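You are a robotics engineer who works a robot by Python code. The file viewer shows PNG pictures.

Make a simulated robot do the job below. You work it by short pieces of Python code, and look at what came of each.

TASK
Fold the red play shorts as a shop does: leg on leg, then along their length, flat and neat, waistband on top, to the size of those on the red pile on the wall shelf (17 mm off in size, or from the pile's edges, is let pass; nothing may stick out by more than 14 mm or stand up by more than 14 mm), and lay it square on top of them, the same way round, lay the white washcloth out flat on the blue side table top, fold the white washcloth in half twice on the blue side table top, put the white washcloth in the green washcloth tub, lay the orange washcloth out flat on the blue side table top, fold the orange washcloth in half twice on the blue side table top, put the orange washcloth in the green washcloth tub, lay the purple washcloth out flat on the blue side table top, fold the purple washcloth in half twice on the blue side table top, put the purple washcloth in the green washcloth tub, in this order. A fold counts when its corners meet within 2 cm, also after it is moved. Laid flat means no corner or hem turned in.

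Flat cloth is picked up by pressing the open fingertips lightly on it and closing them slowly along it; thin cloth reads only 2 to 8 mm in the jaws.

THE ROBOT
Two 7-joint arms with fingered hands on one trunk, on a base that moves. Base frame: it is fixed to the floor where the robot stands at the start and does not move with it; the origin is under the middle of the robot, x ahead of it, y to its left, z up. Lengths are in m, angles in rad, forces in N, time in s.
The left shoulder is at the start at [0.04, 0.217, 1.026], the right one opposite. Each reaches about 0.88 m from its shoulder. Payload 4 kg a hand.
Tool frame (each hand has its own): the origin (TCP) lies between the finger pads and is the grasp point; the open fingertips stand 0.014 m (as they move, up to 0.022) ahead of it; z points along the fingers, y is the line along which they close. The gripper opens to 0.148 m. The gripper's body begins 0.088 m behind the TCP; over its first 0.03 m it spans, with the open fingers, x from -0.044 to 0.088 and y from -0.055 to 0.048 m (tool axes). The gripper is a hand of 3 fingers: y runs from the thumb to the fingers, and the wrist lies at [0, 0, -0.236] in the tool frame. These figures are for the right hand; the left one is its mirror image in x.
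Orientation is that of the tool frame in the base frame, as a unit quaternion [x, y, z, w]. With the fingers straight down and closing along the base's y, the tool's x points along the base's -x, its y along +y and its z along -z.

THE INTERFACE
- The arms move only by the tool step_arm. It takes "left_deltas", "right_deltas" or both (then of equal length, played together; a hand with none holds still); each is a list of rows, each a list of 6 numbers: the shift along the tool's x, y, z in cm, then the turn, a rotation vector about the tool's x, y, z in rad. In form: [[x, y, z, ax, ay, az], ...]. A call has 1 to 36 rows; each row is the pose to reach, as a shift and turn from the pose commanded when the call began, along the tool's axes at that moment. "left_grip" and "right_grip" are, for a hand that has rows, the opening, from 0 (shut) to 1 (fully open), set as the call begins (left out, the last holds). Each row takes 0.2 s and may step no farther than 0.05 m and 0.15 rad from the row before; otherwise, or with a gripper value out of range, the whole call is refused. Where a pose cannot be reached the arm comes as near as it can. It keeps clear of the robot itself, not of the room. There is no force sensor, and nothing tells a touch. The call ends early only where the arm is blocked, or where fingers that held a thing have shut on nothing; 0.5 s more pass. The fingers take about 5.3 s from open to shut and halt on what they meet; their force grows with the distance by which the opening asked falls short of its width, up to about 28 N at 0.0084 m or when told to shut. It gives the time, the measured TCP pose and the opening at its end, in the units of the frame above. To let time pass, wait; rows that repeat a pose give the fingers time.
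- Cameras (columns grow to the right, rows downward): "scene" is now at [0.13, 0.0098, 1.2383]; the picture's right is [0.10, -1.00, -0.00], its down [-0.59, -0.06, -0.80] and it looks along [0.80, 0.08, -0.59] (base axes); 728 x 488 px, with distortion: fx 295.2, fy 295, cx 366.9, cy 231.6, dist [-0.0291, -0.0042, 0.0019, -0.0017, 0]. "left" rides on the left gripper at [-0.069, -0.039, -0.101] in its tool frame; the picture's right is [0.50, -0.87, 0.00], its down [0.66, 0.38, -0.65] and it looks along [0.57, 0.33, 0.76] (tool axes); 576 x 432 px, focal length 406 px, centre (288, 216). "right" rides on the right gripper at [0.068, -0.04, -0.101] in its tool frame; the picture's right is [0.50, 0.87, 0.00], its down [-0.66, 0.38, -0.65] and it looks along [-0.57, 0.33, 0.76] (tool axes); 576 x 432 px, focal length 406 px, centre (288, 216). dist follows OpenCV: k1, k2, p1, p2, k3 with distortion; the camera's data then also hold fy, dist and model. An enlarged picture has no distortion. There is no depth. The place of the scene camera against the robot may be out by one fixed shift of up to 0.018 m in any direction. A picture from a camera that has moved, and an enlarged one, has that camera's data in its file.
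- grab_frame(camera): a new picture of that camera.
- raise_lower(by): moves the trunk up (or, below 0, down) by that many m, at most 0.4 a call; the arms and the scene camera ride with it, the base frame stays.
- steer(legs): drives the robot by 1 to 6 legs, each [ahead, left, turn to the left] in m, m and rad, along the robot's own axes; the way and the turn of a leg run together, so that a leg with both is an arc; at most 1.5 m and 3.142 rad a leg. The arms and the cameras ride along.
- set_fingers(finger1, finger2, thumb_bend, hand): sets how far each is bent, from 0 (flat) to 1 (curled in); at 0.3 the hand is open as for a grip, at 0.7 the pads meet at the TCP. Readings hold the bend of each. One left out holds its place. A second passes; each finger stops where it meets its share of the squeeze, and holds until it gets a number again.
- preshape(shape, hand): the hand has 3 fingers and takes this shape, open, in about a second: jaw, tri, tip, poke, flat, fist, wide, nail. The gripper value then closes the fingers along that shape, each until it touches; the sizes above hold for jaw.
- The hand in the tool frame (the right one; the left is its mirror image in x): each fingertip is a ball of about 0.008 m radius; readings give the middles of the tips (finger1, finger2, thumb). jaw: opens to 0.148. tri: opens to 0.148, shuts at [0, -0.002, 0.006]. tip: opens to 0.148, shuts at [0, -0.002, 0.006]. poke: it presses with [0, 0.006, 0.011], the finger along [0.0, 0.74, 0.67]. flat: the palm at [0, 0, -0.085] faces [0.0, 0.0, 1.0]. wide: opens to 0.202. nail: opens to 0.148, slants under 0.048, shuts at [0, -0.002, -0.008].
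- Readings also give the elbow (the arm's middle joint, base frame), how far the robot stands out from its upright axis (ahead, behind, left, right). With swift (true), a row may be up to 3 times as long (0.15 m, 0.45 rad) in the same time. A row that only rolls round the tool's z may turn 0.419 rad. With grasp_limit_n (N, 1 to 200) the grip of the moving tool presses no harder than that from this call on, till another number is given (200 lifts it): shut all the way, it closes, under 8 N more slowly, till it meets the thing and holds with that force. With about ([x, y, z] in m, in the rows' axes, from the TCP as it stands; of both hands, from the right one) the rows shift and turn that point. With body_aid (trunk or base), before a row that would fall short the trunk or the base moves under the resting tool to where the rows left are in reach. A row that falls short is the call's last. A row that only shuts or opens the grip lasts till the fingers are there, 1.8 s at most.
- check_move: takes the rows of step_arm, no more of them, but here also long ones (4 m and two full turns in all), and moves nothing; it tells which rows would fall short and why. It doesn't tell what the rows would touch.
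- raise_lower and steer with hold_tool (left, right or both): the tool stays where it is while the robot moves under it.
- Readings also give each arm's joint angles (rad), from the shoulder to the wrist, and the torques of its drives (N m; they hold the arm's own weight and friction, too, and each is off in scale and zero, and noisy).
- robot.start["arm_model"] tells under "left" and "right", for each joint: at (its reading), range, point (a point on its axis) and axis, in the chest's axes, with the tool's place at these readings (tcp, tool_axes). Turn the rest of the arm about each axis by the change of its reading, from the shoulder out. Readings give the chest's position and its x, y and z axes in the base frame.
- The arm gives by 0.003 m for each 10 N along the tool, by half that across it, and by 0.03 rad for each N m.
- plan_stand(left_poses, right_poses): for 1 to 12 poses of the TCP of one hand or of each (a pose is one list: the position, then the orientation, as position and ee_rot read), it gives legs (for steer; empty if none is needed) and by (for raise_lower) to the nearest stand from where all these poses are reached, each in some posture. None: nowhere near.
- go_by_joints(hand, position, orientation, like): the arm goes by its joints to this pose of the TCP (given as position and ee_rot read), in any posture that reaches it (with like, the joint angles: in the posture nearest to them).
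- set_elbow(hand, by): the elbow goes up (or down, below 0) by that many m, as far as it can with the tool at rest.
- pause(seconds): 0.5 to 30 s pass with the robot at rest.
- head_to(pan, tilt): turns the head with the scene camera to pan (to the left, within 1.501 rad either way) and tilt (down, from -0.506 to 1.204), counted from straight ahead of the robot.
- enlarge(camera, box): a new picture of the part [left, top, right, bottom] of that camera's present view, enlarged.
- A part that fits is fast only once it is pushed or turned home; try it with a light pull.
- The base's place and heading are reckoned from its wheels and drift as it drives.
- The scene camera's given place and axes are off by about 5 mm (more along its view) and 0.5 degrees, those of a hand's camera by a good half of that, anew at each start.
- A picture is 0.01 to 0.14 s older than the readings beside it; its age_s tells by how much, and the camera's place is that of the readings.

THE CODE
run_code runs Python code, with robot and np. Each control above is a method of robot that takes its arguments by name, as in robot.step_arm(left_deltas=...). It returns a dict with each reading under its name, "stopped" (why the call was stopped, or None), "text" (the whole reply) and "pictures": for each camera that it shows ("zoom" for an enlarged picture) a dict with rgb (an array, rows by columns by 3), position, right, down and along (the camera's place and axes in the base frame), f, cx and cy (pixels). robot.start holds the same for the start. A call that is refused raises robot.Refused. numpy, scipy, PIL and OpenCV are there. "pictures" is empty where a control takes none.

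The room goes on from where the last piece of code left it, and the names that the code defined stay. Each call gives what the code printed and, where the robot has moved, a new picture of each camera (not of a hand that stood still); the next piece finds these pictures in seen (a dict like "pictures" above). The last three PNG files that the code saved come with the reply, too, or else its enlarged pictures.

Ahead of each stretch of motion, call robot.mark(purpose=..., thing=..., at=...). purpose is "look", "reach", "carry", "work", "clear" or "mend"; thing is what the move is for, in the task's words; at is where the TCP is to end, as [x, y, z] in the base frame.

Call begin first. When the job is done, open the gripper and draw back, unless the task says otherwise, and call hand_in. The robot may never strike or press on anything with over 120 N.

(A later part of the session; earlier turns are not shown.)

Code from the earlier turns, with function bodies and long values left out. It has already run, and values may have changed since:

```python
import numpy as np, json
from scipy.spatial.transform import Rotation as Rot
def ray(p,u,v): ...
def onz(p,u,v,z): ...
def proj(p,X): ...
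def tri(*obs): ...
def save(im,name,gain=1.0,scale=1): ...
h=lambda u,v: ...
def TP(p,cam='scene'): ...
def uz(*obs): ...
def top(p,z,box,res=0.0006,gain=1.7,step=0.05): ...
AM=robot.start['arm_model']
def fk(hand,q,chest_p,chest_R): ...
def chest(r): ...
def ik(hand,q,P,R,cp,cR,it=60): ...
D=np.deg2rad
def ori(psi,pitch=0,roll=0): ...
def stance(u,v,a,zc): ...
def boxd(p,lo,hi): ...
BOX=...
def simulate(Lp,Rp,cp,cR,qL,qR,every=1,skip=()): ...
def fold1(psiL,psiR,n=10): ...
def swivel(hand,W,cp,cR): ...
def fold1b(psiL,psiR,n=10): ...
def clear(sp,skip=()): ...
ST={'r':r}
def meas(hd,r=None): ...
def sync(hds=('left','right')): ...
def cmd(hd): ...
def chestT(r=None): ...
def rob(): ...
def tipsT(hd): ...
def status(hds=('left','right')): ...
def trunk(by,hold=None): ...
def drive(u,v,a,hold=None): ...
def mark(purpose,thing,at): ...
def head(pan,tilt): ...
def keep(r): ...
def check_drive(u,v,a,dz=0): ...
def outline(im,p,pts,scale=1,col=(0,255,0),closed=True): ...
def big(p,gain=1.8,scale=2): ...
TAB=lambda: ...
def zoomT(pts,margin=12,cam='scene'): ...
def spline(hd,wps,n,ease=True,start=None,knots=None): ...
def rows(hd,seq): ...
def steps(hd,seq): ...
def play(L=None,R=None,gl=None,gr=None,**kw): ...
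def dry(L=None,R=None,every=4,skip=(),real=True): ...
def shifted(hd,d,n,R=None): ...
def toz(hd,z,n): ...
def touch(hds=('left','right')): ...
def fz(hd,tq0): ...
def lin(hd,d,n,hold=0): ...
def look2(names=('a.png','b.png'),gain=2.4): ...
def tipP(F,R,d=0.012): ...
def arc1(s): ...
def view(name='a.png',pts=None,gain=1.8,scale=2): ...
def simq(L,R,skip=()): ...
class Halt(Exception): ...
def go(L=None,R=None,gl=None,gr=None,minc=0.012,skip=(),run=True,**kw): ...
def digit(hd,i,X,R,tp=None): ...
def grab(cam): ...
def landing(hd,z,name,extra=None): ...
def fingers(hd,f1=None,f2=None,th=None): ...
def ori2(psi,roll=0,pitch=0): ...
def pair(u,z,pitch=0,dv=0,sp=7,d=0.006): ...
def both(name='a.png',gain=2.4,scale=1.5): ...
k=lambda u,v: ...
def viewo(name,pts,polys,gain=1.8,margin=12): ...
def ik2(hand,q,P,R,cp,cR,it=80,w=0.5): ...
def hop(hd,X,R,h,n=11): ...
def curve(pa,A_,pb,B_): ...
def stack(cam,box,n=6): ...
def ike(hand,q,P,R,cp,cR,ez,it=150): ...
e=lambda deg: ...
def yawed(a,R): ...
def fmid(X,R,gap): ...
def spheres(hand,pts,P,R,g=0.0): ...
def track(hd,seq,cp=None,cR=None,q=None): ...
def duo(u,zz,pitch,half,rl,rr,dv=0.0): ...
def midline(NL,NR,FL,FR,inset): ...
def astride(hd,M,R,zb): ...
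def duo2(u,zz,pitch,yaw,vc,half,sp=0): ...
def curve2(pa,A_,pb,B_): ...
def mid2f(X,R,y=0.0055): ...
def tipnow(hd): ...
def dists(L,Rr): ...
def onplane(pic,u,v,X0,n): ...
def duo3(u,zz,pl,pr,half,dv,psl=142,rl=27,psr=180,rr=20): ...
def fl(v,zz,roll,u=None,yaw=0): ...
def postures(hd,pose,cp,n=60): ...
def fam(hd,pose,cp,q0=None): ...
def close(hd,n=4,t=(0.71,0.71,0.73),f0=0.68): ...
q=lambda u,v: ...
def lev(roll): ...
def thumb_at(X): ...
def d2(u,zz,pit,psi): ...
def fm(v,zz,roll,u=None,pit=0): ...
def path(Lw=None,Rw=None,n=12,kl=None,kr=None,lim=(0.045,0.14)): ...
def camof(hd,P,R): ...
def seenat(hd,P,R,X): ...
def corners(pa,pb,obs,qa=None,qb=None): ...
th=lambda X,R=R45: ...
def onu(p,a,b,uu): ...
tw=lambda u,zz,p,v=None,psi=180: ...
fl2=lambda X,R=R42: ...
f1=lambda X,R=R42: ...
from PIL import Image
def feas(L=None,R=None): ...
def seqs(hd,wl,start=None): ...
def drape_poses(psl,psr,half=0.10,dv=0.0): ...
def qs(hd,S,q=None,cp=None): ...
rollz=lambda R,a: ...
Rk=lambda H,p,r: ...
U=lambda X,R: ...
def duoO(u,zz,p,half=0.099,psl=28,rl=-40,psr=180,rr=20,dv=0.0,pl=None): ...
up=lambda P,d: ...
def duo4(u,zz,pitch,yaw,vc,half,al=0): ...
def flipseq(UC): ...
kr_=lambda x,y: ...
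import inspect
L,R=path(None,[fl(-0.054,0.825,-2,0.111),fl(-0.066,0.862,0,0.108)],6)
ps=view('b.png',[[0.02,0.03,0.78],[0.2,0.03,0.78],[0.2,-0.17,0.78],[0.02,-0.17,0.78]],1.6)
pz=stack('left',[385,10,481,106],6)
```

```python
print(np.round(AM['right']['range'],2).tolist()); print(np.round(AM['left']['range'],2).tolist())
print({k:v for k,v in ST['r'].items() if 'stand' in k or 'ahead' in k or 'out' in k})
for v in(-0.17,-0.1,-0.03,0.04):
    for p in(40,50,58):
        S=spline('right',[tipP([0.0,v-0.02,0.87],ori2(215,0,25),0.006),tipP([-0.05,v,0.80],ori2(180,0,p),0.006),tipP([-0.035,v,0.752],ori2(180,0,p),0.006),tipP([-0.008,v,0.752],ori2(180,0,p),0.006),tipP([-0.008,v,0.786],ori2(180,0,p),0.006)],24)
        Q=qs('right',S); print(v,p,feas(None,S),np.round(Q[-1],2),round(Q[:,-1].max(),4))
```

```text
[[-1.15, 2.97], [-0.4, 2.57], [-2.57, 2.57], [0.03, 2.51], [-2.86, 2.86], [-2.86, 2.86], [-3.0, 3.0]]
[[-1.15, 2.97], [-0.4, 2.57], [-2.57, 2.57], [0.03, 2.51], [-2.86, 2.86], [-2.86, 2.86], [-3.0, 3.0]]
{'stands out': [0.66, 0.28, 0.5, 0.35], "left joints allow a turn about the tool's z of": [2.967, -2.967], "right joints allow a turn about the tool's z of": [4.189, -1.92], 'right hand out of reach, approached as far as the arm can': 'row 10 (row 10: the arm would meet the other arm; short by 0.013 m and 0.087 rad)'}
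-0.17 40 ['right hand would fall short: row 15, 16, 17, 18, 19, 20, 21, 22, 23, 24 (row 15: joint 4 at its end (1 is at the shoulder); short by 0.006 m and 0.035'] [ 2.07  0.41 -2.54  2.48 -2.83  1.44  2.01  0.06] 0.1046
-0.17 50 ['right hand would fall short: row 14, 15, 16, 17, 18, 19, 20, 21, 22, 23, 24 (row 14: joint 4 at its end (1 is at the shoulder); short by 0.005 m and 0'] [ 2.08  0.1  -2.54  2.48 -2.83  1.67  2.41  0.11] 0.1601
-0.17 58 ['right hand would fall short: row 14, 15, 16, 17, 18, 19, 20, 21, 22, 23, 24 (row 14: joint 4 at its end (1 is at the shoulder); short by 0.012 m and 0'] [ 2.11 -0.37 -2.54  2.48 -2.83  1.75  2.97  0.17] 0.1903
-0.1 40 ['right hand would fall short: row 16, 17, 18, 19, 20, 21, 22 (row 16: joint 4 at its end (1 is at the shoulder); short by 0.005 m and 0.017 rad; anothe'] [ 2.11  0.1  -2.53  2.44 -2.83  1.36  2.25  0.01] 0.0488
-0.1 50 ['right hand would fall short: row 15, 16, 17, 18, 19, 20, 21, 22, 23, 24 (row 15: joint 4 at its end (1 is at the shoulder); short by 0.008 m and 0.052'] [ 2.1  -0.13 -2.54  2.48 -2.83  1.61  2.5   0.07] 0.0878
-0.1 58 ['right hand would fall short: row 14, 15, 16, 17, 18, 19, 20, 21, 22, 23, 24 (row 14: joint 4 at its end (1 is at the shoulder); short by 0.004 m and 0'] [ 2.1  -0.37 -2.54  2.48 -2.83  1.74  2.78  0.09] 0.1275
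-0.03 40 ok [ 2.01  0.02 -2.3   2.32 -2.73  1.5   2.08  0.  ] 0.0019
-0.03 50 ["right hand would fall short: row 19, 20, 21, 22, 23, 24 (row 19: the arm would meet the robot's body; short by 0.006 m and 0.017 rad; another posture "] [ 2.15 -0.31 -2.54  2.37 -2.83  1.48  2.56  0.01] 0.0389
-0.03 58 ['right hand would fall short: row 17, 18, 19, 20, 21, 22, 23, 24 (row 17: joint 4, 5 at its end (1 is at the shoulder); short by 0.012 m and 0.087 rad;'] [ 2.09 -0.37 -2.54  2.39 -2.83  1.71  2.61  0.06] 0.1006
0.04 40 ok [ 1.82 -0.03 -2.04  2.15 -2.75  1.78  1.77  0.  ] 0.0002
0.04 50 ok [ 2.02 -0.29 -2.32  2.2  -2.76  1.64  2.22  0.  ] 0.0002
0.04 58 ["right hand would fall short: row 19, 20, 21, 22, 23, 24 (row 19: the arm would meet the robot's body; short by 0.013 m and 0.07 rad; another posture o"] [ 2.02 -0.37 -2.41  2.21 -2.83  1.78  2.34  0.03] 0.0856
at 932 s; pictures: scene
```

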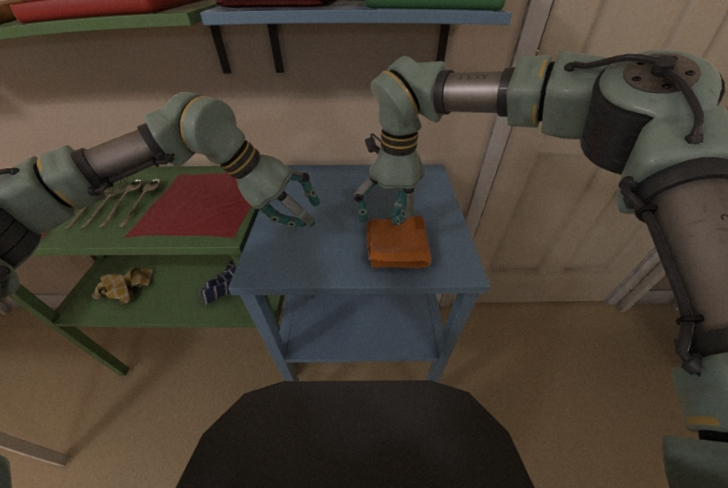

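```python
C0=np.array([0.118,-0.088,0.801]); 
def trp(C,psi,zz=None,pit=0): return tipP([C[0],C[1],C[2] if zz is None else zz],ori2(psi,0,pit),0.012)
for ps0 in(270,250,235):
    for v1 in(-0.09,-0.12):
        S=spline('right',[trp(C0,ps0)],6)+spline('right',[trp([0.036,v1,0.801],ps0+90)],18,start=trp(C0,ps0))
        print(ps0,v1,feas(None,S),np.round(qs('right',S)[-1],2))
for v in(-0.07,-0.10,-0.13):
    for p in(42,48):
        S=spline('left',[tipP([0.02,0.06,0.86],ori2(170,-15,25),0.006),tipP([-0.05,v+0.03,0.80],ori2(180,0,p),0.006),tipP([-0.035,v,0.752],ori2(180,0,p),0.006),tipP([-0.008,v,0.752],ori2(180,0,p),0.006),tipP([-0.008,v,0.786],ori2(180,0,p),0.006),tipP([0.02,v,0.88],ori2(180,0,p-5),0.006),tipP([0.03,v,1.02],ori2(180,0,p),0.006)],30)
        Rr=spline('right',[tipP([0.05,-0.27,0.92],ori2(240,10,10),0.006)],10); Rr=Rr+[Rr[-1]]*20
        Q=qs('left',S); print(v,p,feas(S,Rr),np.round(Q[18],2),np.round(Q[-1],2),round(Q[:,-1].max(),4))
cp,cR=chestT(); print(cp, fk('left',ST['r']['left_joint angles'],cp,cR)[2][1])
q0=Q[-1,:7]
for bv in(-0.05,-0.12):
  for cz in(1.30,1.336):
    S=spline('left',[tipP([0.30,-0.125,1.40],ori2(180,0,50),0.006),tipP([0.36,-0.125,1.39],ori2(180,0,40),0.006),tipP([0.36,-0.125,1.32],ori2(180,0,25),0.006),tipP([0.305,-0.125,1.25],ori2(180,0,25),0.006)],20,start=tipP([0.16,-0.125,1.33],ori2(180,0,48),0.006))
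    Q2=qs('left',S,q0,np.array([cp[0]+0.132,bv,cz])); print(bv,cz,np.round(Q2[[7,11,15,19]],2))
```

```text
270 -0.09 ok [ 1.9   0.38 -2.02  1.71 -1.72  1.44 -2.34  0.  ]
270 -0.12 ok [ 1.91  0.45 -2.04  1.74 -1.72  1.44 -2.38  0.  ]
250 -0.09 ok [ 1.89  0.38 -2.01  1.71 -1.72  1.45 -2.    0.  ]
250 -0.12 ok [ 1.9   0.45 -2.04  1.74 -1.73  1.45 -2.04  0.  ]
235 -0.09 ok [ 1.89  0.38 -2.01  1.71 -1.73  1.46 -1.73  0.  ]
235 -0.12 ok [ 1.9   0.45 -2.03  1.74 -1.73  1.45 -1.77  0.  ]
-0.07 42 ok [ 1.86 -0.09 -1.97  2.07 -2.67  1.79  1.71  0.  ] [ 2.2   0.05 -1.69  1.87 -2.27  1.79  1.28  0.  ] 0.0002
-0.07 48 ok [ 1.96 -0.19 -2.12  2.11 -2.69  1.72  1.94  0.  ] [ 2.31  0.01 -1.82  1.94 -2.25  1.64  1.47  0.  ] 0.0002
-0.1 42 ok [ 1.8  -0.16 -1.94  1.98 -2.71  1.85  1.66  0.  ] [ 2.15 -0.03 -1.65  1.78 -2.32  1.86  1.23  0.  ] 0.0002
-0.1 48 ok [ 1.89 -0.25 -2.07  2.02 -2.72  1.79  1.85  0.  ] [ 2.25 -0.05 -1.75  1.85 -2.32  1.75  1.4   0.  ] 0.0002
-0.13 42 ok [ 1.75 -0.23 -1.92  1.88 -2.74  1.89  1.61  0.  ] [ 2.12 -0.11 -1.61  1.68 -2.37  1.91  1.18  0.  ] 0.0002
-0.13 48 ok [ 1.83 -0.31 -2.04  1.92 -2.76  1.85  1.78  0.  ] [ 2.2  -0.13 -1.71  1.76 -2.37  1.82  1.33  0.  ] 0.006
[-0.4536  0.0006  1.0375] [-0.4178  0.2173  1.0381]
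-0.05 1.3 [[ 2.23 -0.01 -1.7   1.3  -2.25  1.67  0.84  0.  ]
 [ 2.11 -0.28 -1.72  0.46 -2.04  1.7   0.22  0.  ]
 [ 1.99 -0.37 -2.01  0.19 -1.7   1.78  0.02  0.01]
 [ 2.08 -0.11 -1.95  1.01 -1.75  1.54  0.62  0.  ]]
-0.05 1.336 [[ 2.18  0.01 -1.73  1.39 -2.3   1.65  0.93  0.  ]
 [ 2.07 -0.19 -1.72  0.7  -2.07  1.65  0.4   0.  ]
 [ 1.94 -0.25 -1.74  0.52 -2.    1.73  0.24  0.  ]
 [ 1.92 -0.07 -1.73  1.08 -2.08  1.67  0.65  0.  ]]
-0.12 1.3 [[ 2.24  0.18 -1.71  1.49 -2.25  1.65  0.84  0.  ]
 [ 2.14 -0.01 -1.73  0.85 -2.04  1.67  0.36  0.  ]
 [ 2.02 -0.04 -1.76  0.76 -1.97  1.74  0.26  0.  ]
 [ 2.    0.11 -1.74  1.23 -2.04  1.69  0.6   0.  ]]
-0.12 1.336 [[ 2.2   0.2  -1.74  1.57 -2.31  1.63  0.94  0.  ]
 [ 2.09  0.04 -1.74  0.99 -2.07  1.62  0.48  0.  ]
 [ 1.97  0.   -1.76  0.88 -1.98  1.68  0.37  0.  ]
 [ 1.94  0.13 -1.76  1.29 -2.07  1.63  0.68  0.  ]]
at 932 s; pictures: scene
```

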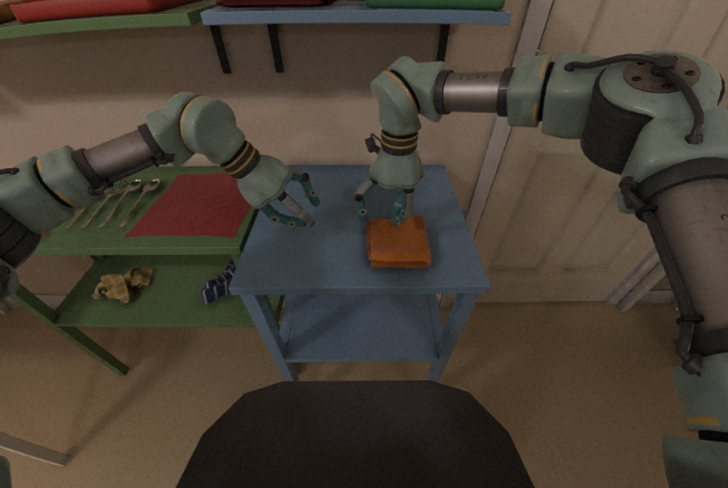

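```python
mark('reach','orange washcloth',[0.118,-0.088,0.813])
L,R=path(None,[trp(C0,270,0.835),trp(C0,270,0.812)],8)
go(None,R,gr=0.052)
status(('right',)); print(ST['r']['right_fingertips']); print(tipsT('right'))
ps=view('b.png',[[0.02,0.03,0.78],[0.2,0.03,0.78],[0.2,-0.17,0.78],[0.02,-0.17,0.78]],1.6)
```

```text
plan: rows 8 room (0.083, 'shelf', 12, 'right', 1) arms (0.126, 16, 15, 0) ik 0.0001
right tcp [ 0.1202 -0.0878  0.8223] err mm [ 2.2  0.2 -1.7] rot 0.006 gap 0.0521 bend [0.56, 0.56, 0.56] 
   q [1.834, 0.272, -1.984, 1.309, -1.702, 1.573, -1.096] elb [-0.069 -0.288  1.12 ] (0.102, 'top', 15)
t 934.2 chest z 1.0375 robot [-0.4572  0.001  -0.007 ] stopped None
[[0.0292, 0.0173, 0.0062], [-0.0289, 0.0164, 0.0056], [-0.0004, -0.0342, 0.0057]]
[[ 0.1494 -0.1052  0.8163]
 [ 0.0913 -0.1043  0.8167]
 [ 0.1198 -0.0537  0.8164]]
at 934 s; pictures: scene, right, b.png
```

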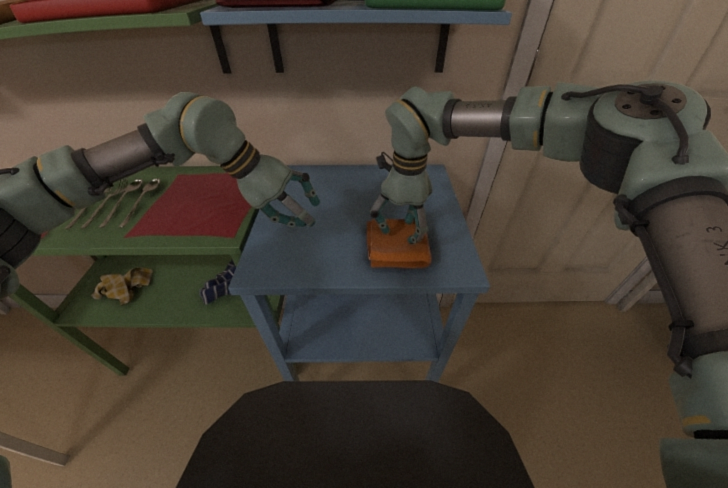

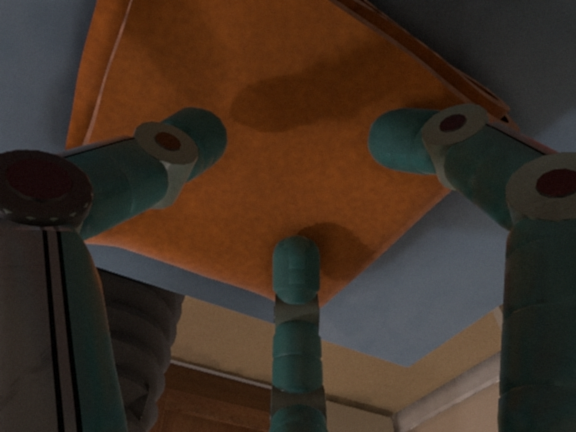

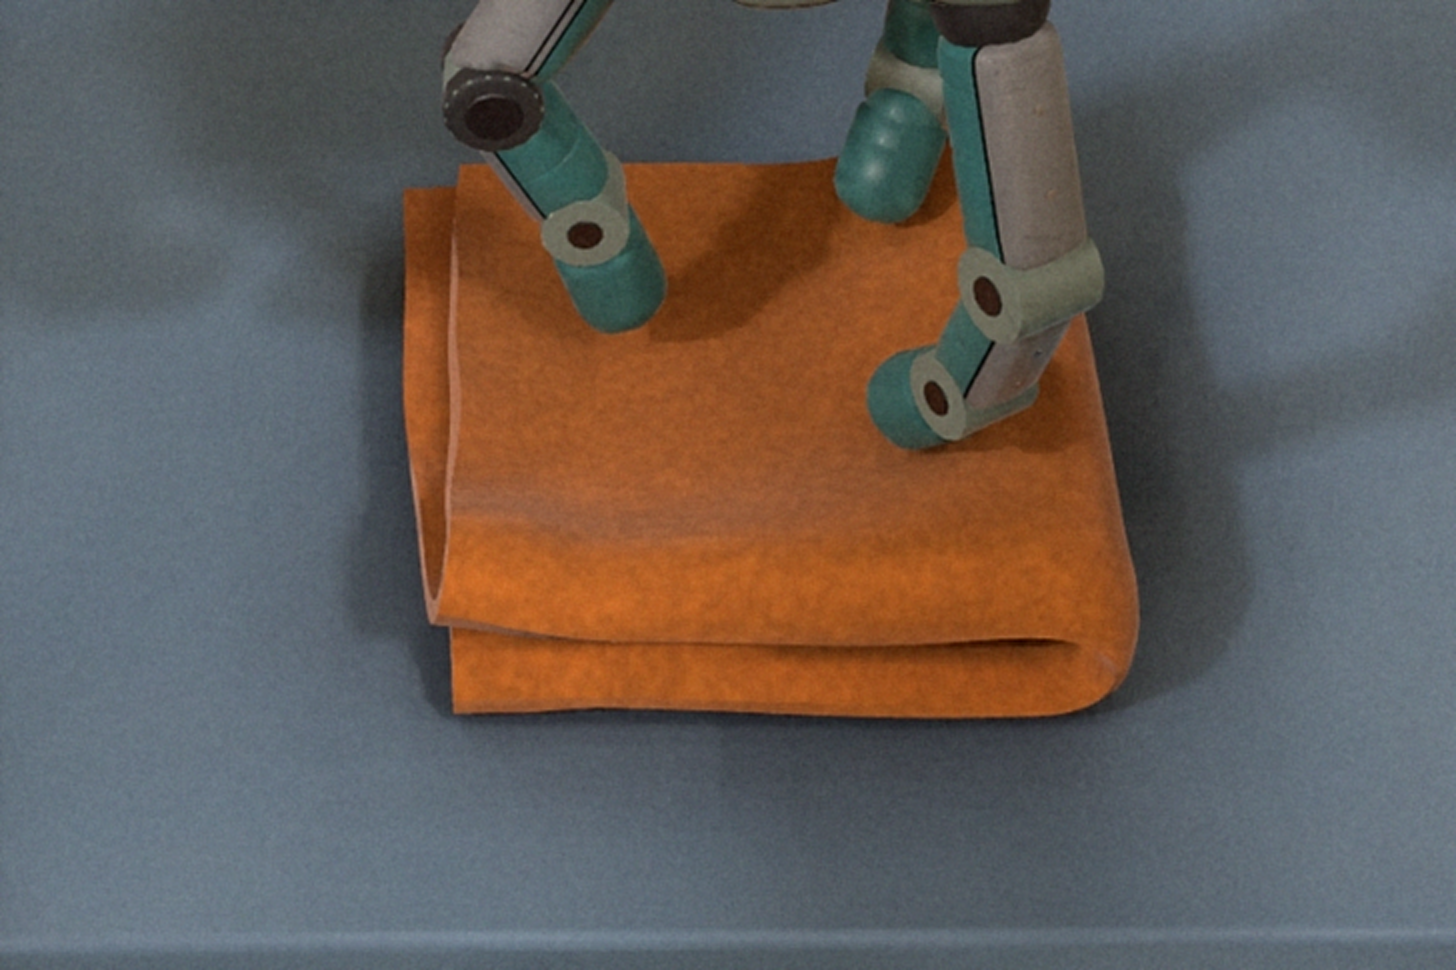

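```python
def trp(C,psi,zz=None,pit=0): return tipP([C[0],C[1],C[2] if zz is None else zz],ori2(psi,0,pit),0.006)
C0=np.array([0.117,-0.096,0.8012]); C1=np.array([0.044,-0.096,0.8012])
mark('carry','orange washcloth',[0.044,-0.096,0.807])
R=spline('right',[trp(C0,270,0.812),trp(C0,270)],5)
go(None,R); touch(('right',))
DR=lambda s:trp(C0+(C1-C0)*s**1.6,270+90*s)
R=spline('right',[DR(0.17),DR(0.35)],8)
go(None,R); touch(('right',))
ps=view('b.png',[[-0.03,0.03,0.78],[0.2,0.03,0.78],[0.2,-0.19,0.78],[-0.03,-0.19,0.78]],1.6)
```

```text
plan: rows 5 room (0.087, 'top', 15, 'right', 4) arms (0.137, 17, 15, 0) ik 0.0001
  right zc 0.8072 err [ 1.8 -0.   0.3] rot [-0.006 -0.005  0.003] tips z [0.8015 0.8013 0.8016] gap 0.0526 tq [21.59, 0.54, 6.74, -2.1, 0.04]
plan: rows 8 room (0.087, 'top', 15, 'right', 0) arms (0.1, 17, 18, 7) ik 0.0001
  right zc 0.8072 err [ 2.7 -0.1  0.5] rot [-0.004  0.    -0.003] tips z [0.8021 0.8023 0.8019] gap 0.0517 tq [20.72, -0.03, 6.67, -1.5, 0.67]
at 938 s; pictures: scene, right, b.png
```

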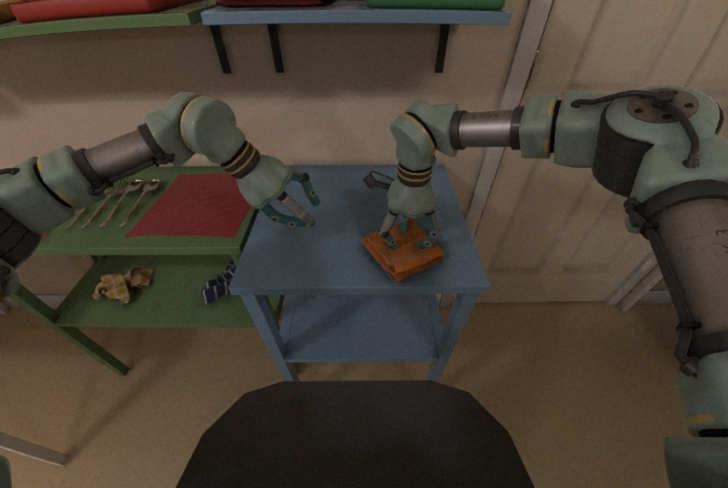

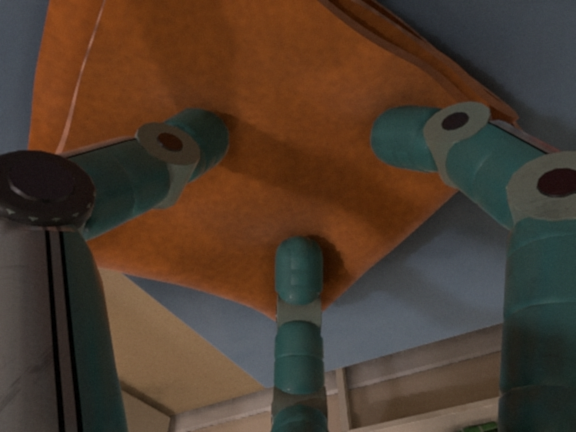

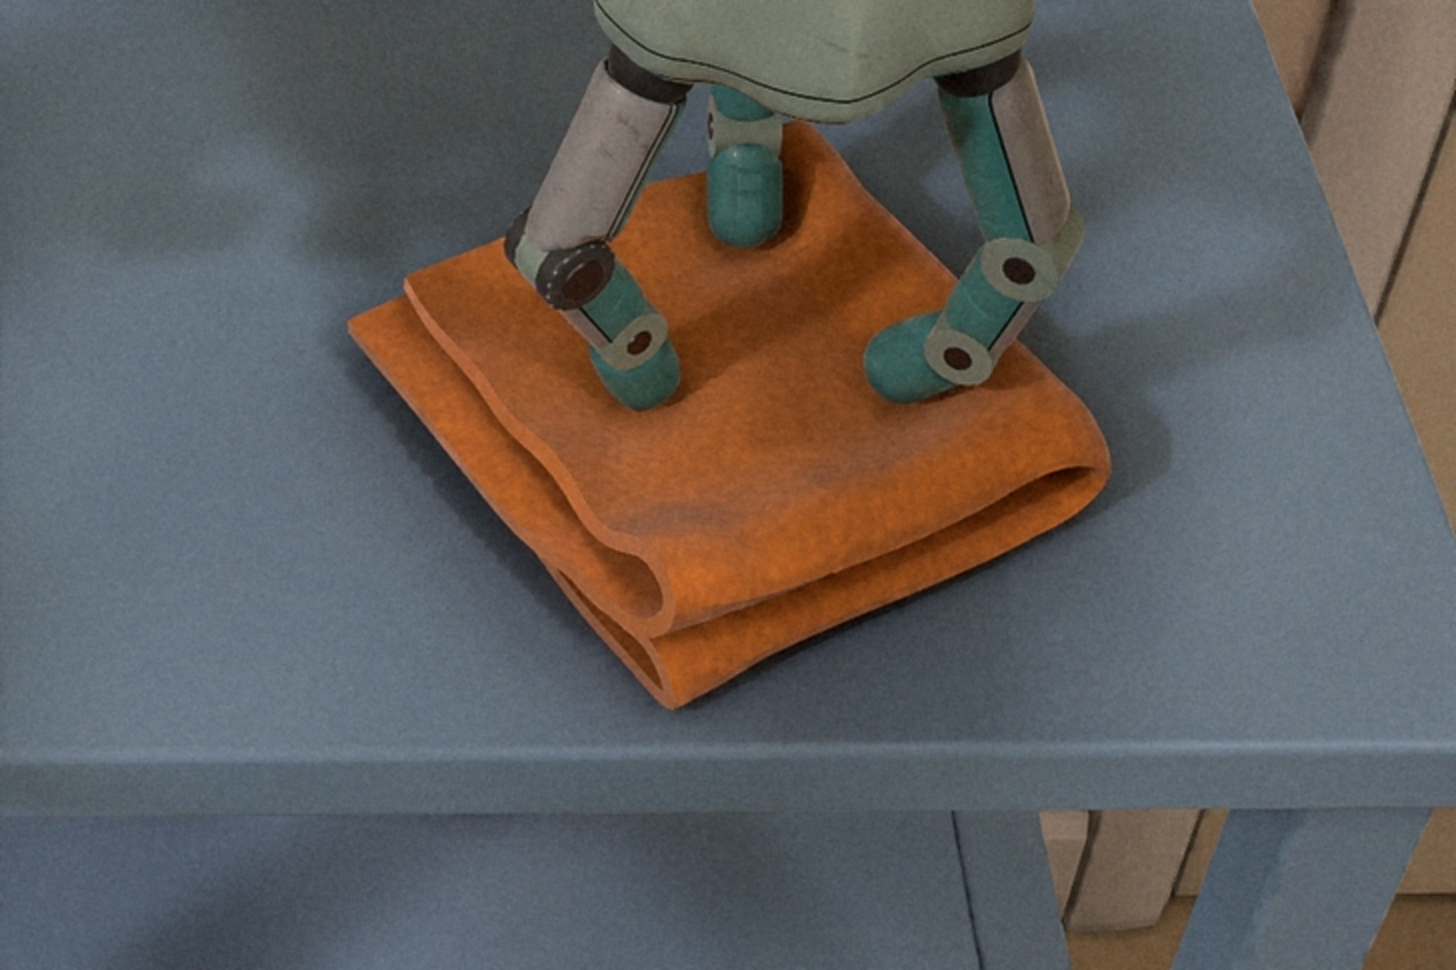

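```python
pl=TP(grab('left'),'left')
X=onz(ps,*h(350,322),0.792); print(X)
c=proj(pl,X)[0]; print(c)
pz=stack('left',[max(0,c[0]-60),max(0,c[1]-45),c[0]+60,c[1]+45],5)
save(np.concatenate([big(grab('left'),2.0,1.5),big(pz,2.6,1.5)],1),'a.png')
```

```text
[ 0.1133 -0.0003  0.792 ]
[350.6045 113.1584]
at 938 s; pictures: a.png
```

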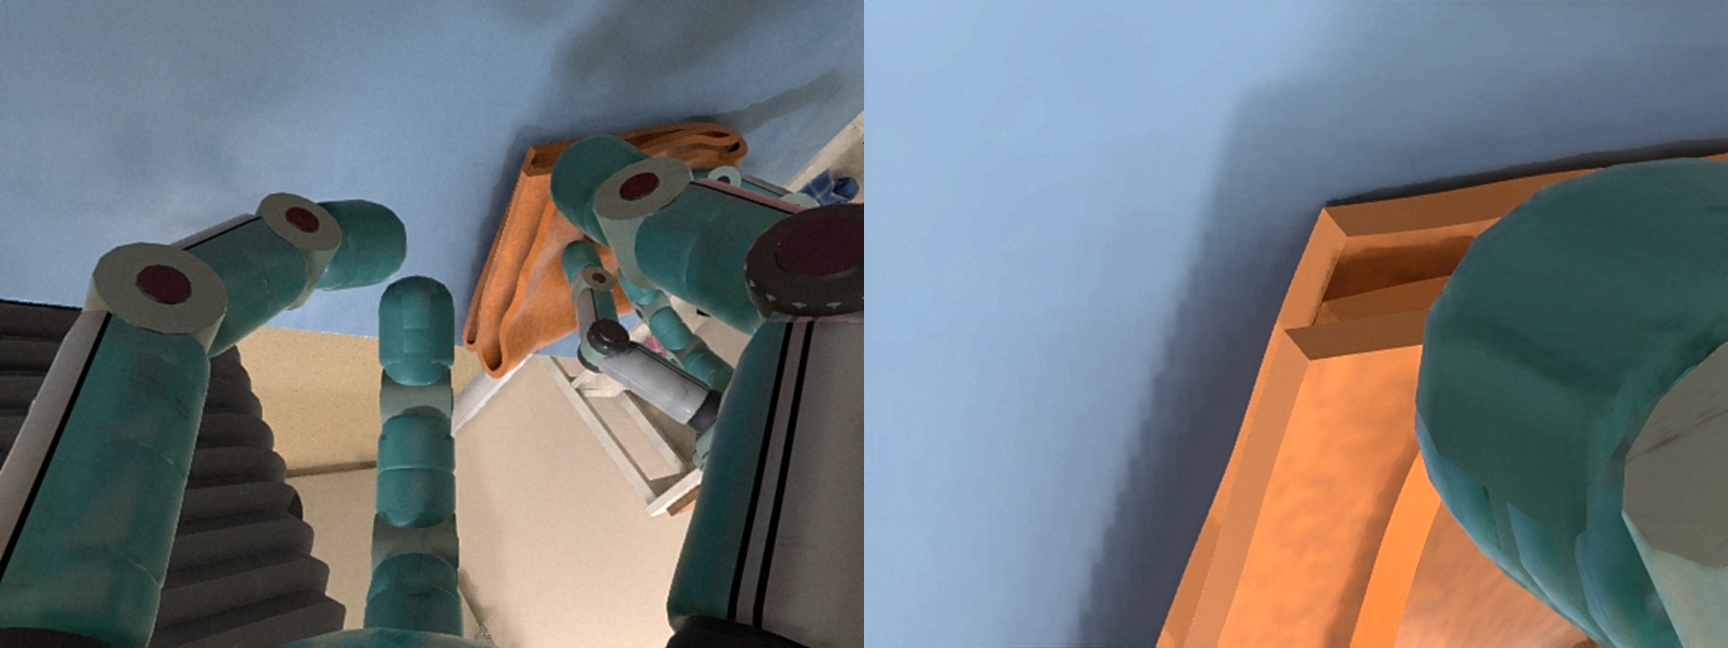

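```python
cs={}
for nm,(x,y),z in [('1',(1336,222),0.782),('2',(1324,310),0.786),('3',(1297,344),0.790)]:
    cs[nm]=onz(pz,((x-864)+.5)/1.5-.5,(y+.5)/1.5-.5,z); print(nm,np.round(cs[nm],4))
print(tri((pz,(1311-864)/1.5,359/1.5),(ps,*h(350,319))))
cs['4']=onz(ps,*h(406,283),0.796); print(cs['4'])
Rz=Rot.from_euler('z',-D(31.5)).as_matrix(); c=meas('right')[0]
for kk,x in cs.items(): print(kk,np.round((Rz@(x-c))[:2]+[0.119,-0.096],4))
```

```text
1 [ 0.12   -0.0079  0.782 ]
2 [ 0.1138 -0.0094  0.786 ]
3 [ 0.1112 -0.0041  0.79  ]
(array([ 0.1119, -0.0004,  0.7947]), [0.0002, 0.0002])
[ 0.1225 -0.0137  0.796 ]
1 [ 0.1769 -0.0281]
2 [ 0.171  -0.0261]
3 [ 0.1715 -0.0203]
4 [ 0.176  -0.0343]
at 938 s; pictures: none, as the robot has not moved
```

```python
DR=lambda s:trp(C0+(C1+[-0.002,0,0]-C0)*s**1.6,270+93*s)
R=spline('right',[DR(0.55),DR(0.8),DR(1.0)],15)
L=spline('left',[tipP([0.03,0.10,0.86],ori2(165,-25,20),0.006),tipP([-0.045,0.07,0.83],ori2(172,-18,34),0.006)],15)
go(L,R); touch(('right',))
ps=view('b.png',[[-0.06,0.03,0.78],[0.14,0.03,0.78],[0.14,-0.2,0.78],[-0.06,-0.2,0.78]],1.6)
both('a.png',1.8)
```

```text
plan: rows 15 room (0.087, 'top', 15, 'right', 0) arms (0.082, 16, 18, 13) ik 0.0377
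Traceback (most recent call last):
  File "code405", line 4, in <module>
    go(L,R); touch(('right',))
    ~~^^^^^
  File "code35", line 24, in go
    if 'fall short' in t: raise Halt('\n'.join(l for l in t.split('\n') if 'short' in l))
                          ^^^^^^^^^^^^^^^^^^^^^^^^^^^^^^^^^^^^^^^^^^^^^^^^^^^^^^^^^^^^^^^
Halt: left hand would fall short: row 14, 15 (row 14: joint 4 at its end (1 is at the shoulder); short by 0.01 m and 0.035 rad; the last pose is in reach with the trunk moved by -0.1 m; with body_aid the robot looks for a place from which the rows are in reach)
at 938 s; pictures: scene
```

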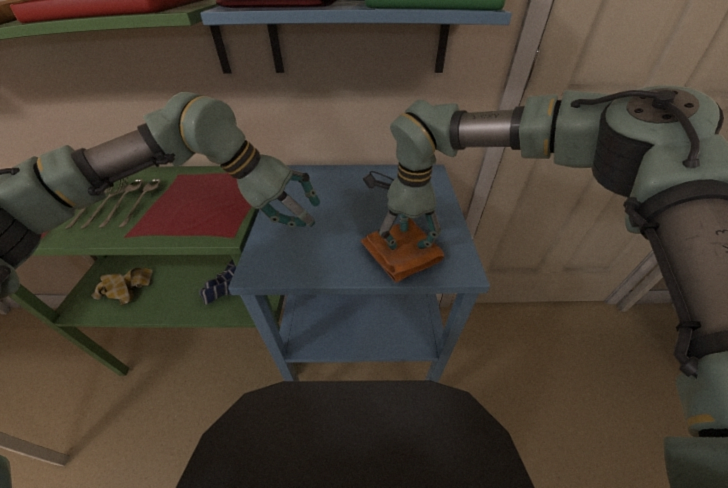

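```python
R=spline('right',[DR(0.55),DR(0.8),DR(1.0)],15)
L=spline('left',[tipP([0.04,0.09,0.86],ori2(162,-25,14),0.006),tipP([-0.01,0.06,0.835],ori2(165,-20,20),0.006)],15)
go(L,R); touch(('right',))
ps=view('b.png',[[-0.06,0.03,0.78],[0.14,0.03,0.78],[0.14,-0.2,0.78],[-0.06,-0.2,0.78]],1.6)
both('a.png',1.8)
```

```text
plan: rows 15 room (0.087, 'top', 15, 'right', 0) arms (0.053, 16, 18, 14) ik 0.0001
  right zc 0.8072 err [ 3.  -0.3 -0.1] rot [ 0.002 -0.001 -0.006] tips z [0.8007 0.8016 0.8014] gap 0.0515 tq [19.92, -0.18, 7.1, -0.2, 0.77]
at 941 s; pictures: scene, right, left, b.png, a.png
```

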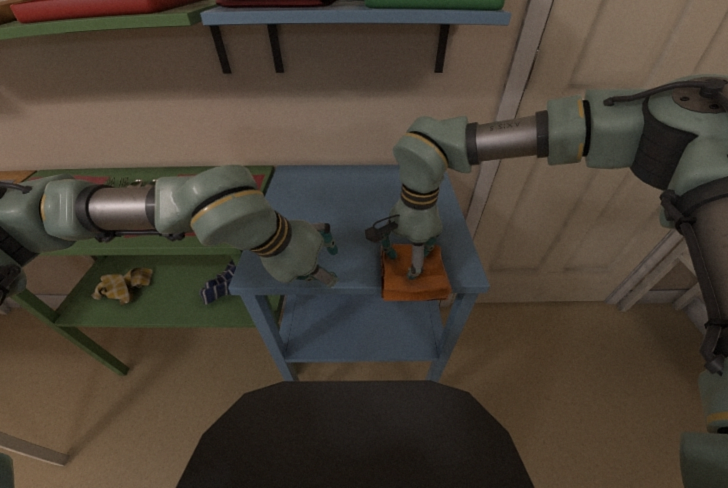

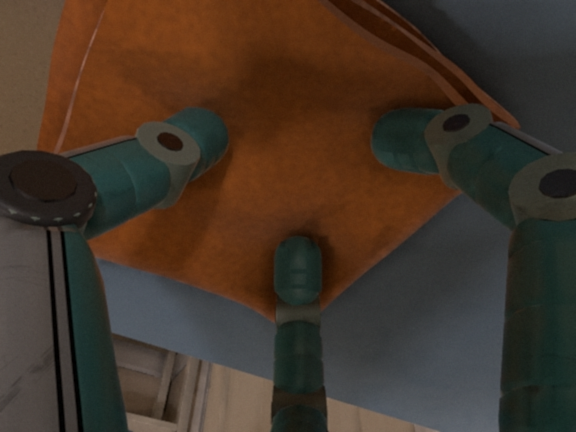

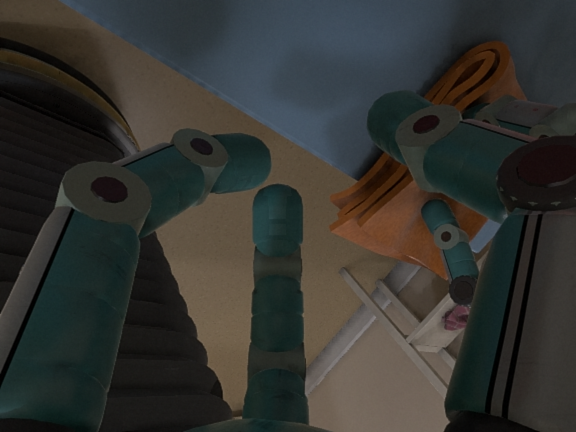

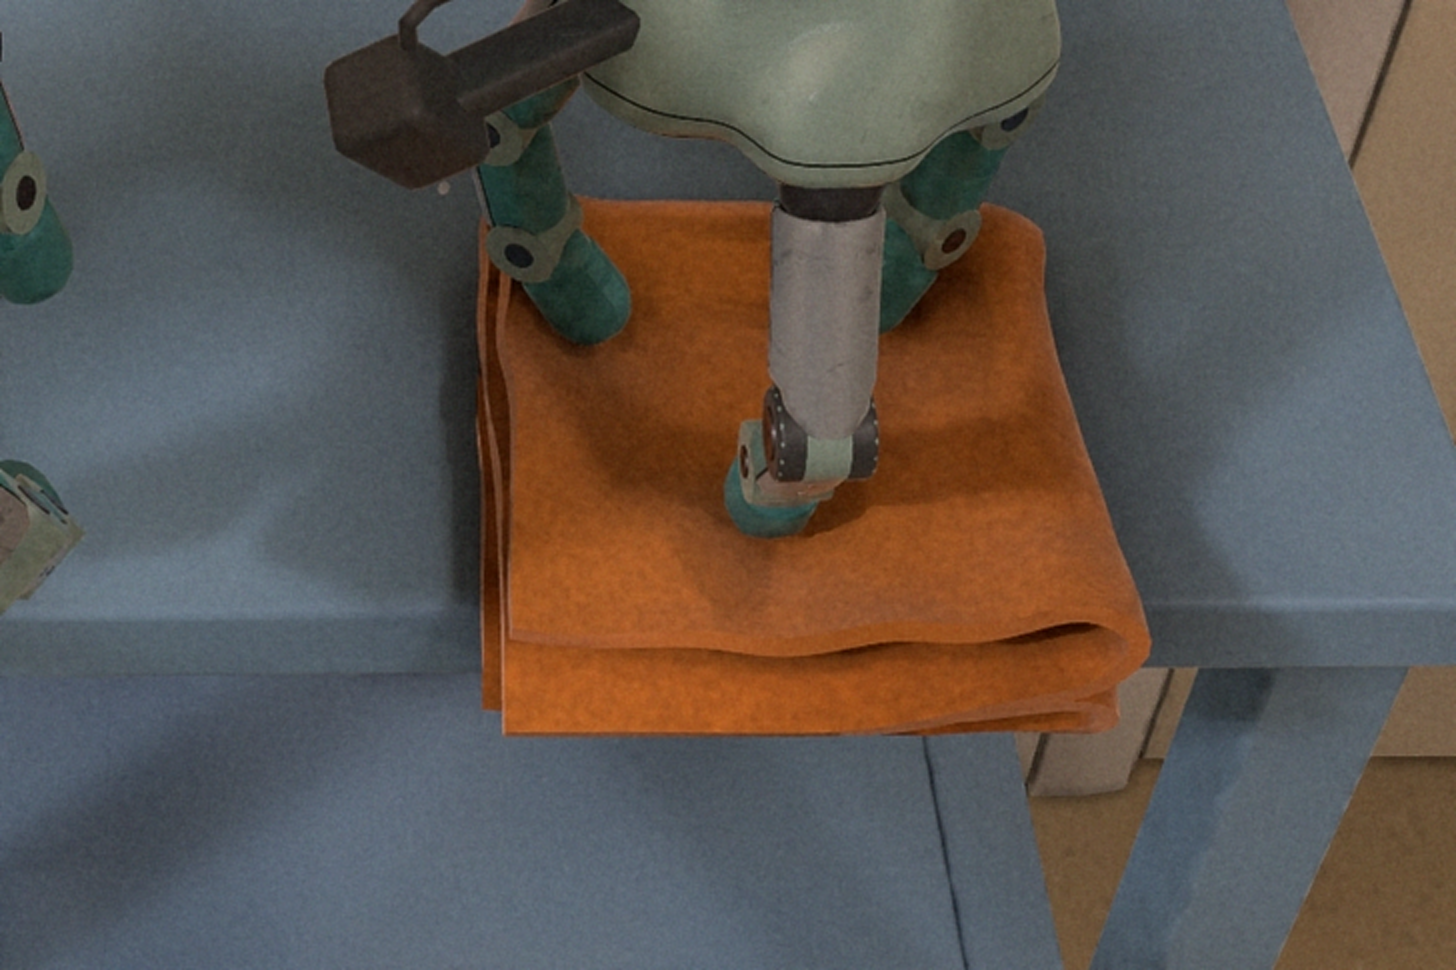

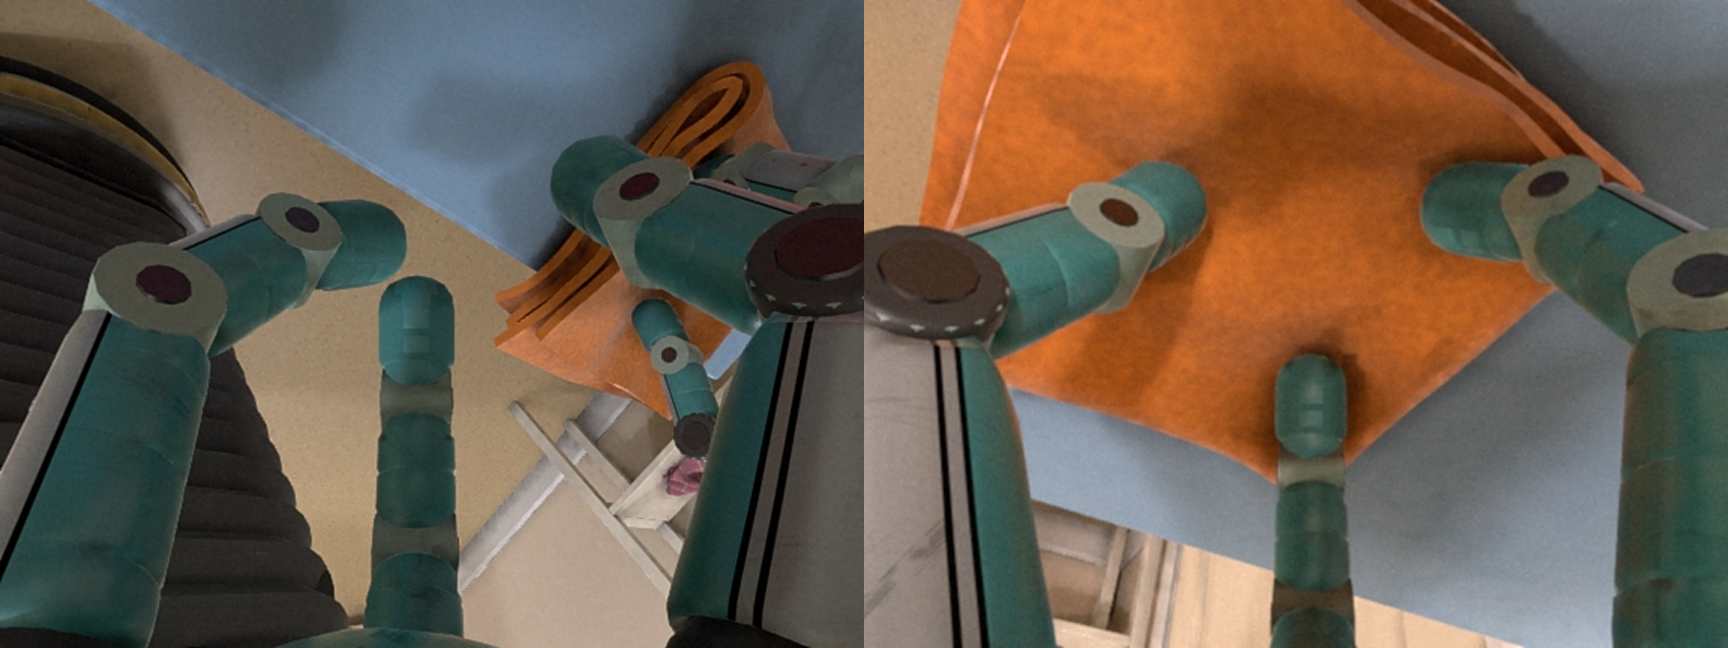

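```python
pz=stack('left',[318,170,414,242],6); Image.fromarray(big(pz,3.0,2)).save('a.png')
c=proj(TP(grab('scene')),[[-0.027,-0.038,0.787]])[0]; print(c)
pz2=stack('scene',[c[0]-30,c[1]-25,c[0]+60,c[1]+35],6); Image.fromarray(big(pz2,2.2,2)).save('b.png')
```

```text
[380.5    295.7758]
at 941 s; pictures: a.png, b.png
```

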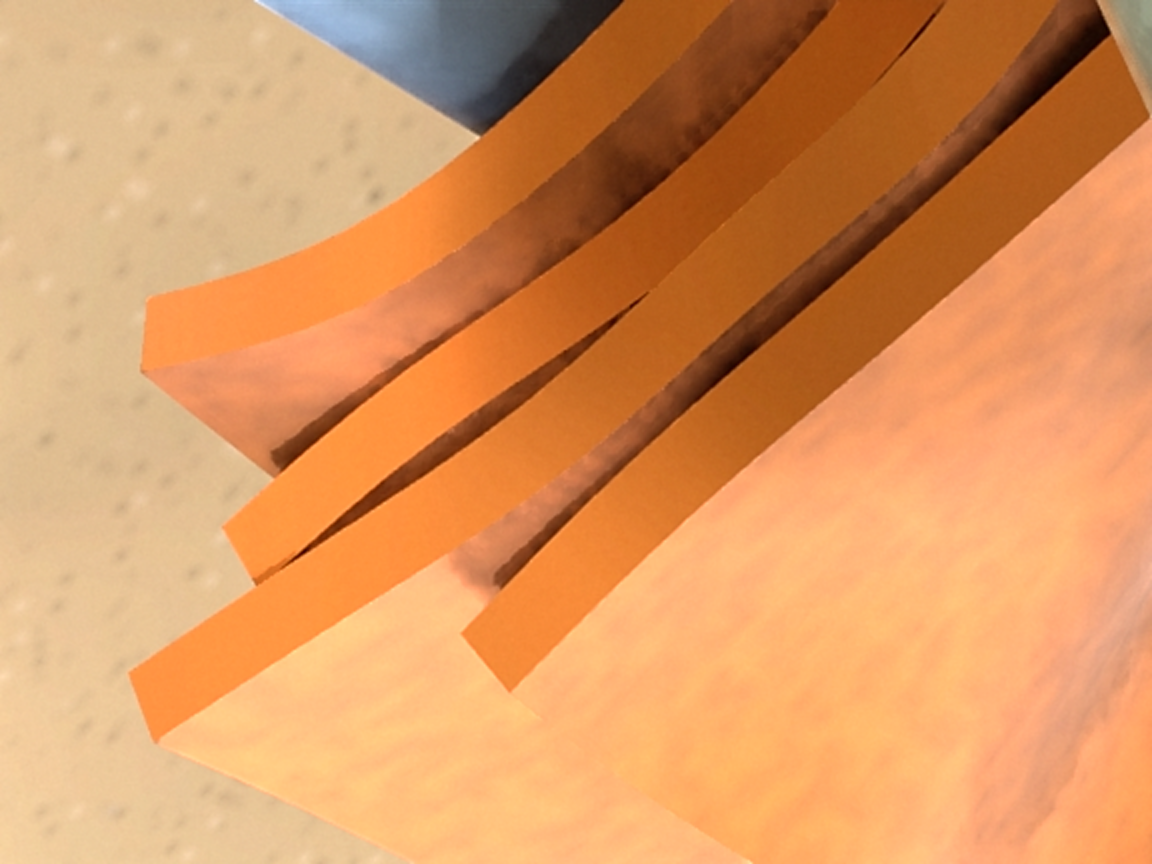

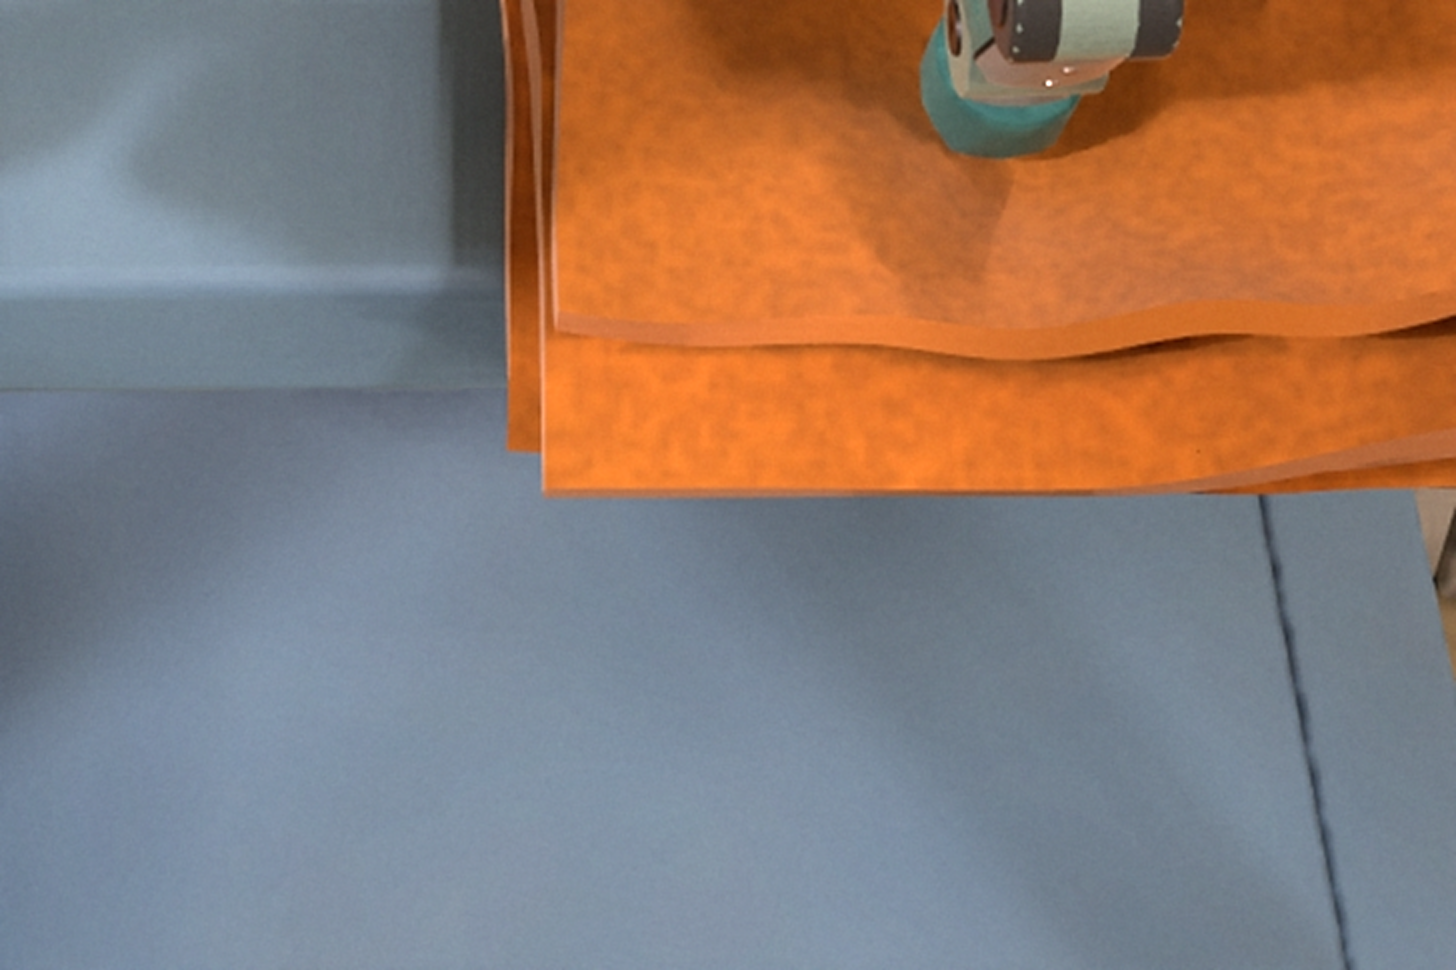

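```python
C=corners(pz,pz2,{1:([(143,372)],[(510,450)]),3:([(157,742)],[(545,490)]),4:([(511,691)],[(560,316)])},h,h)
def onv(p,a,b,vv): o,d=ray(p,a,b); return o+d*(vv-o[1])/d[1]
print(onv(pz,*h(257,583),C[3][1]))
print('right end',onz(ps,*h(1150,645),0.80),onz(ps,*h(1118,715),0.785),'nose',onz(ps,*h(780,200),0.80))
```

```text
1 [-0.0214 -0.041   0.7722] [[-0.0214, -0.041, 0.7722]] [0.0005]
3 [-0.0352 -0.0441  0.7852] [[-0.0352, -0.0441, 0.7852]] [0.0007]
4 [-0.0209 -0.046   0.7987] [[-0.0209, -0.046, 0.7987]] [0.0007]
1 3 horizontal 14.1 3D 19.2
1 4 horizontal 4.9 3D 27.0
3 4 horizontal 14.4 3D 19.8
[-0.0252 -0.0441  0.7845]
right end [-0.0267 -0.1682  0.8   ] [-0.0325 -0.1637  0.785 ] nose [ 0.093  -0.1112  0.8   ]
at 941 s; pictures: none, as the robot has not moved
```

```python
print([np.round(onz(pz,*h(*x),0.778),4) for x in[(258,2),(482,136)]])
VP=-0.099; PP=47
def fp(u,zz,p=None,v=None,roll=0): return tipP([u,VP if v is None else v,zz],ori2(180,roll,PP if p is None else p),0.006)
fingers('left',0.685,0.685,0.42)
mark('reach','orange washcloth',[-0.015,VP,0.755])
Cn=C1+[-0.0045,0,0]
R=spline('right',[trp(Cn,363)],2,ease=False)
R+=spline('right',[trp(Cn,363,0.825),trp([0.05,-0.13,0.875],345),trp([0.04,-0.24,0.92],300,pit=8),trp([0.02,-0.33,0.95],255,pit=14)],22,start=R[-1])
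L=[cmd('left')]*6+spline('left',[fp(-0.04,0.805,27,0.0,-10),fp(-0.062,0.768,38,-0.07),fp(-0.045,0.749,45,VP),fp(-0.025,0.748)],20)
R+=[R[-1]]*2
go(L,R)
status(); print(tipsT('left'))
ps=view('b.png',[[-0.08,0.03,0.76],[0.14,0.03,0.78],[0.14,-0.2,0.78],[-0.08,-0.2,0.76]],1.6)
both('a.png',1.8)
```

```text
[array([-0.0013, -0.025 ,  0.778 ]), array([-0.001 , -0.0443,  0.778 ])]
plan: rows 26 room (0.07, 'top', 15, 'left', 25) arms (0.053, 16, 18, 0) ik 0.0002
left tcp [-0.0287 -0.1018  0.7542] err mm [ 0.7 -2.8  2.1] rot 0.011 gap 0.0548 bend [0.68, 0.68, 0.43] 
   q [1.768, -0.307, -2.155, 2.019, -2.866, 1.885, 1.916] elb [-0.083  0.079  1.088] (0.07, 'top', 15)
right tcp [ 0.021  -0.33    0.9547] err mm [ 2.4  0.  -1.1] rot 0.005 gap 0.0521 bend [0.56, 0.56, 0.56] 
   q [2.29, 1.012, -2.047, 1.93, -1.892, 1.71, -0.993] elb [-0.25  -0.515  1.169] (0.168, 'shelf', 18)
arms 0.200 t 948.4 chest z 1.0365 robot [-0.4572  0.001  -0.007 ] stopped None
[[-0.0281 -0.0921  0.7456]
 [-0.0286 -0.1115  0.7458]
 [ 0.0176 -0.1021  0.7978]]
at 948 s; pictures: scene, right, left, b.png, a.png
```

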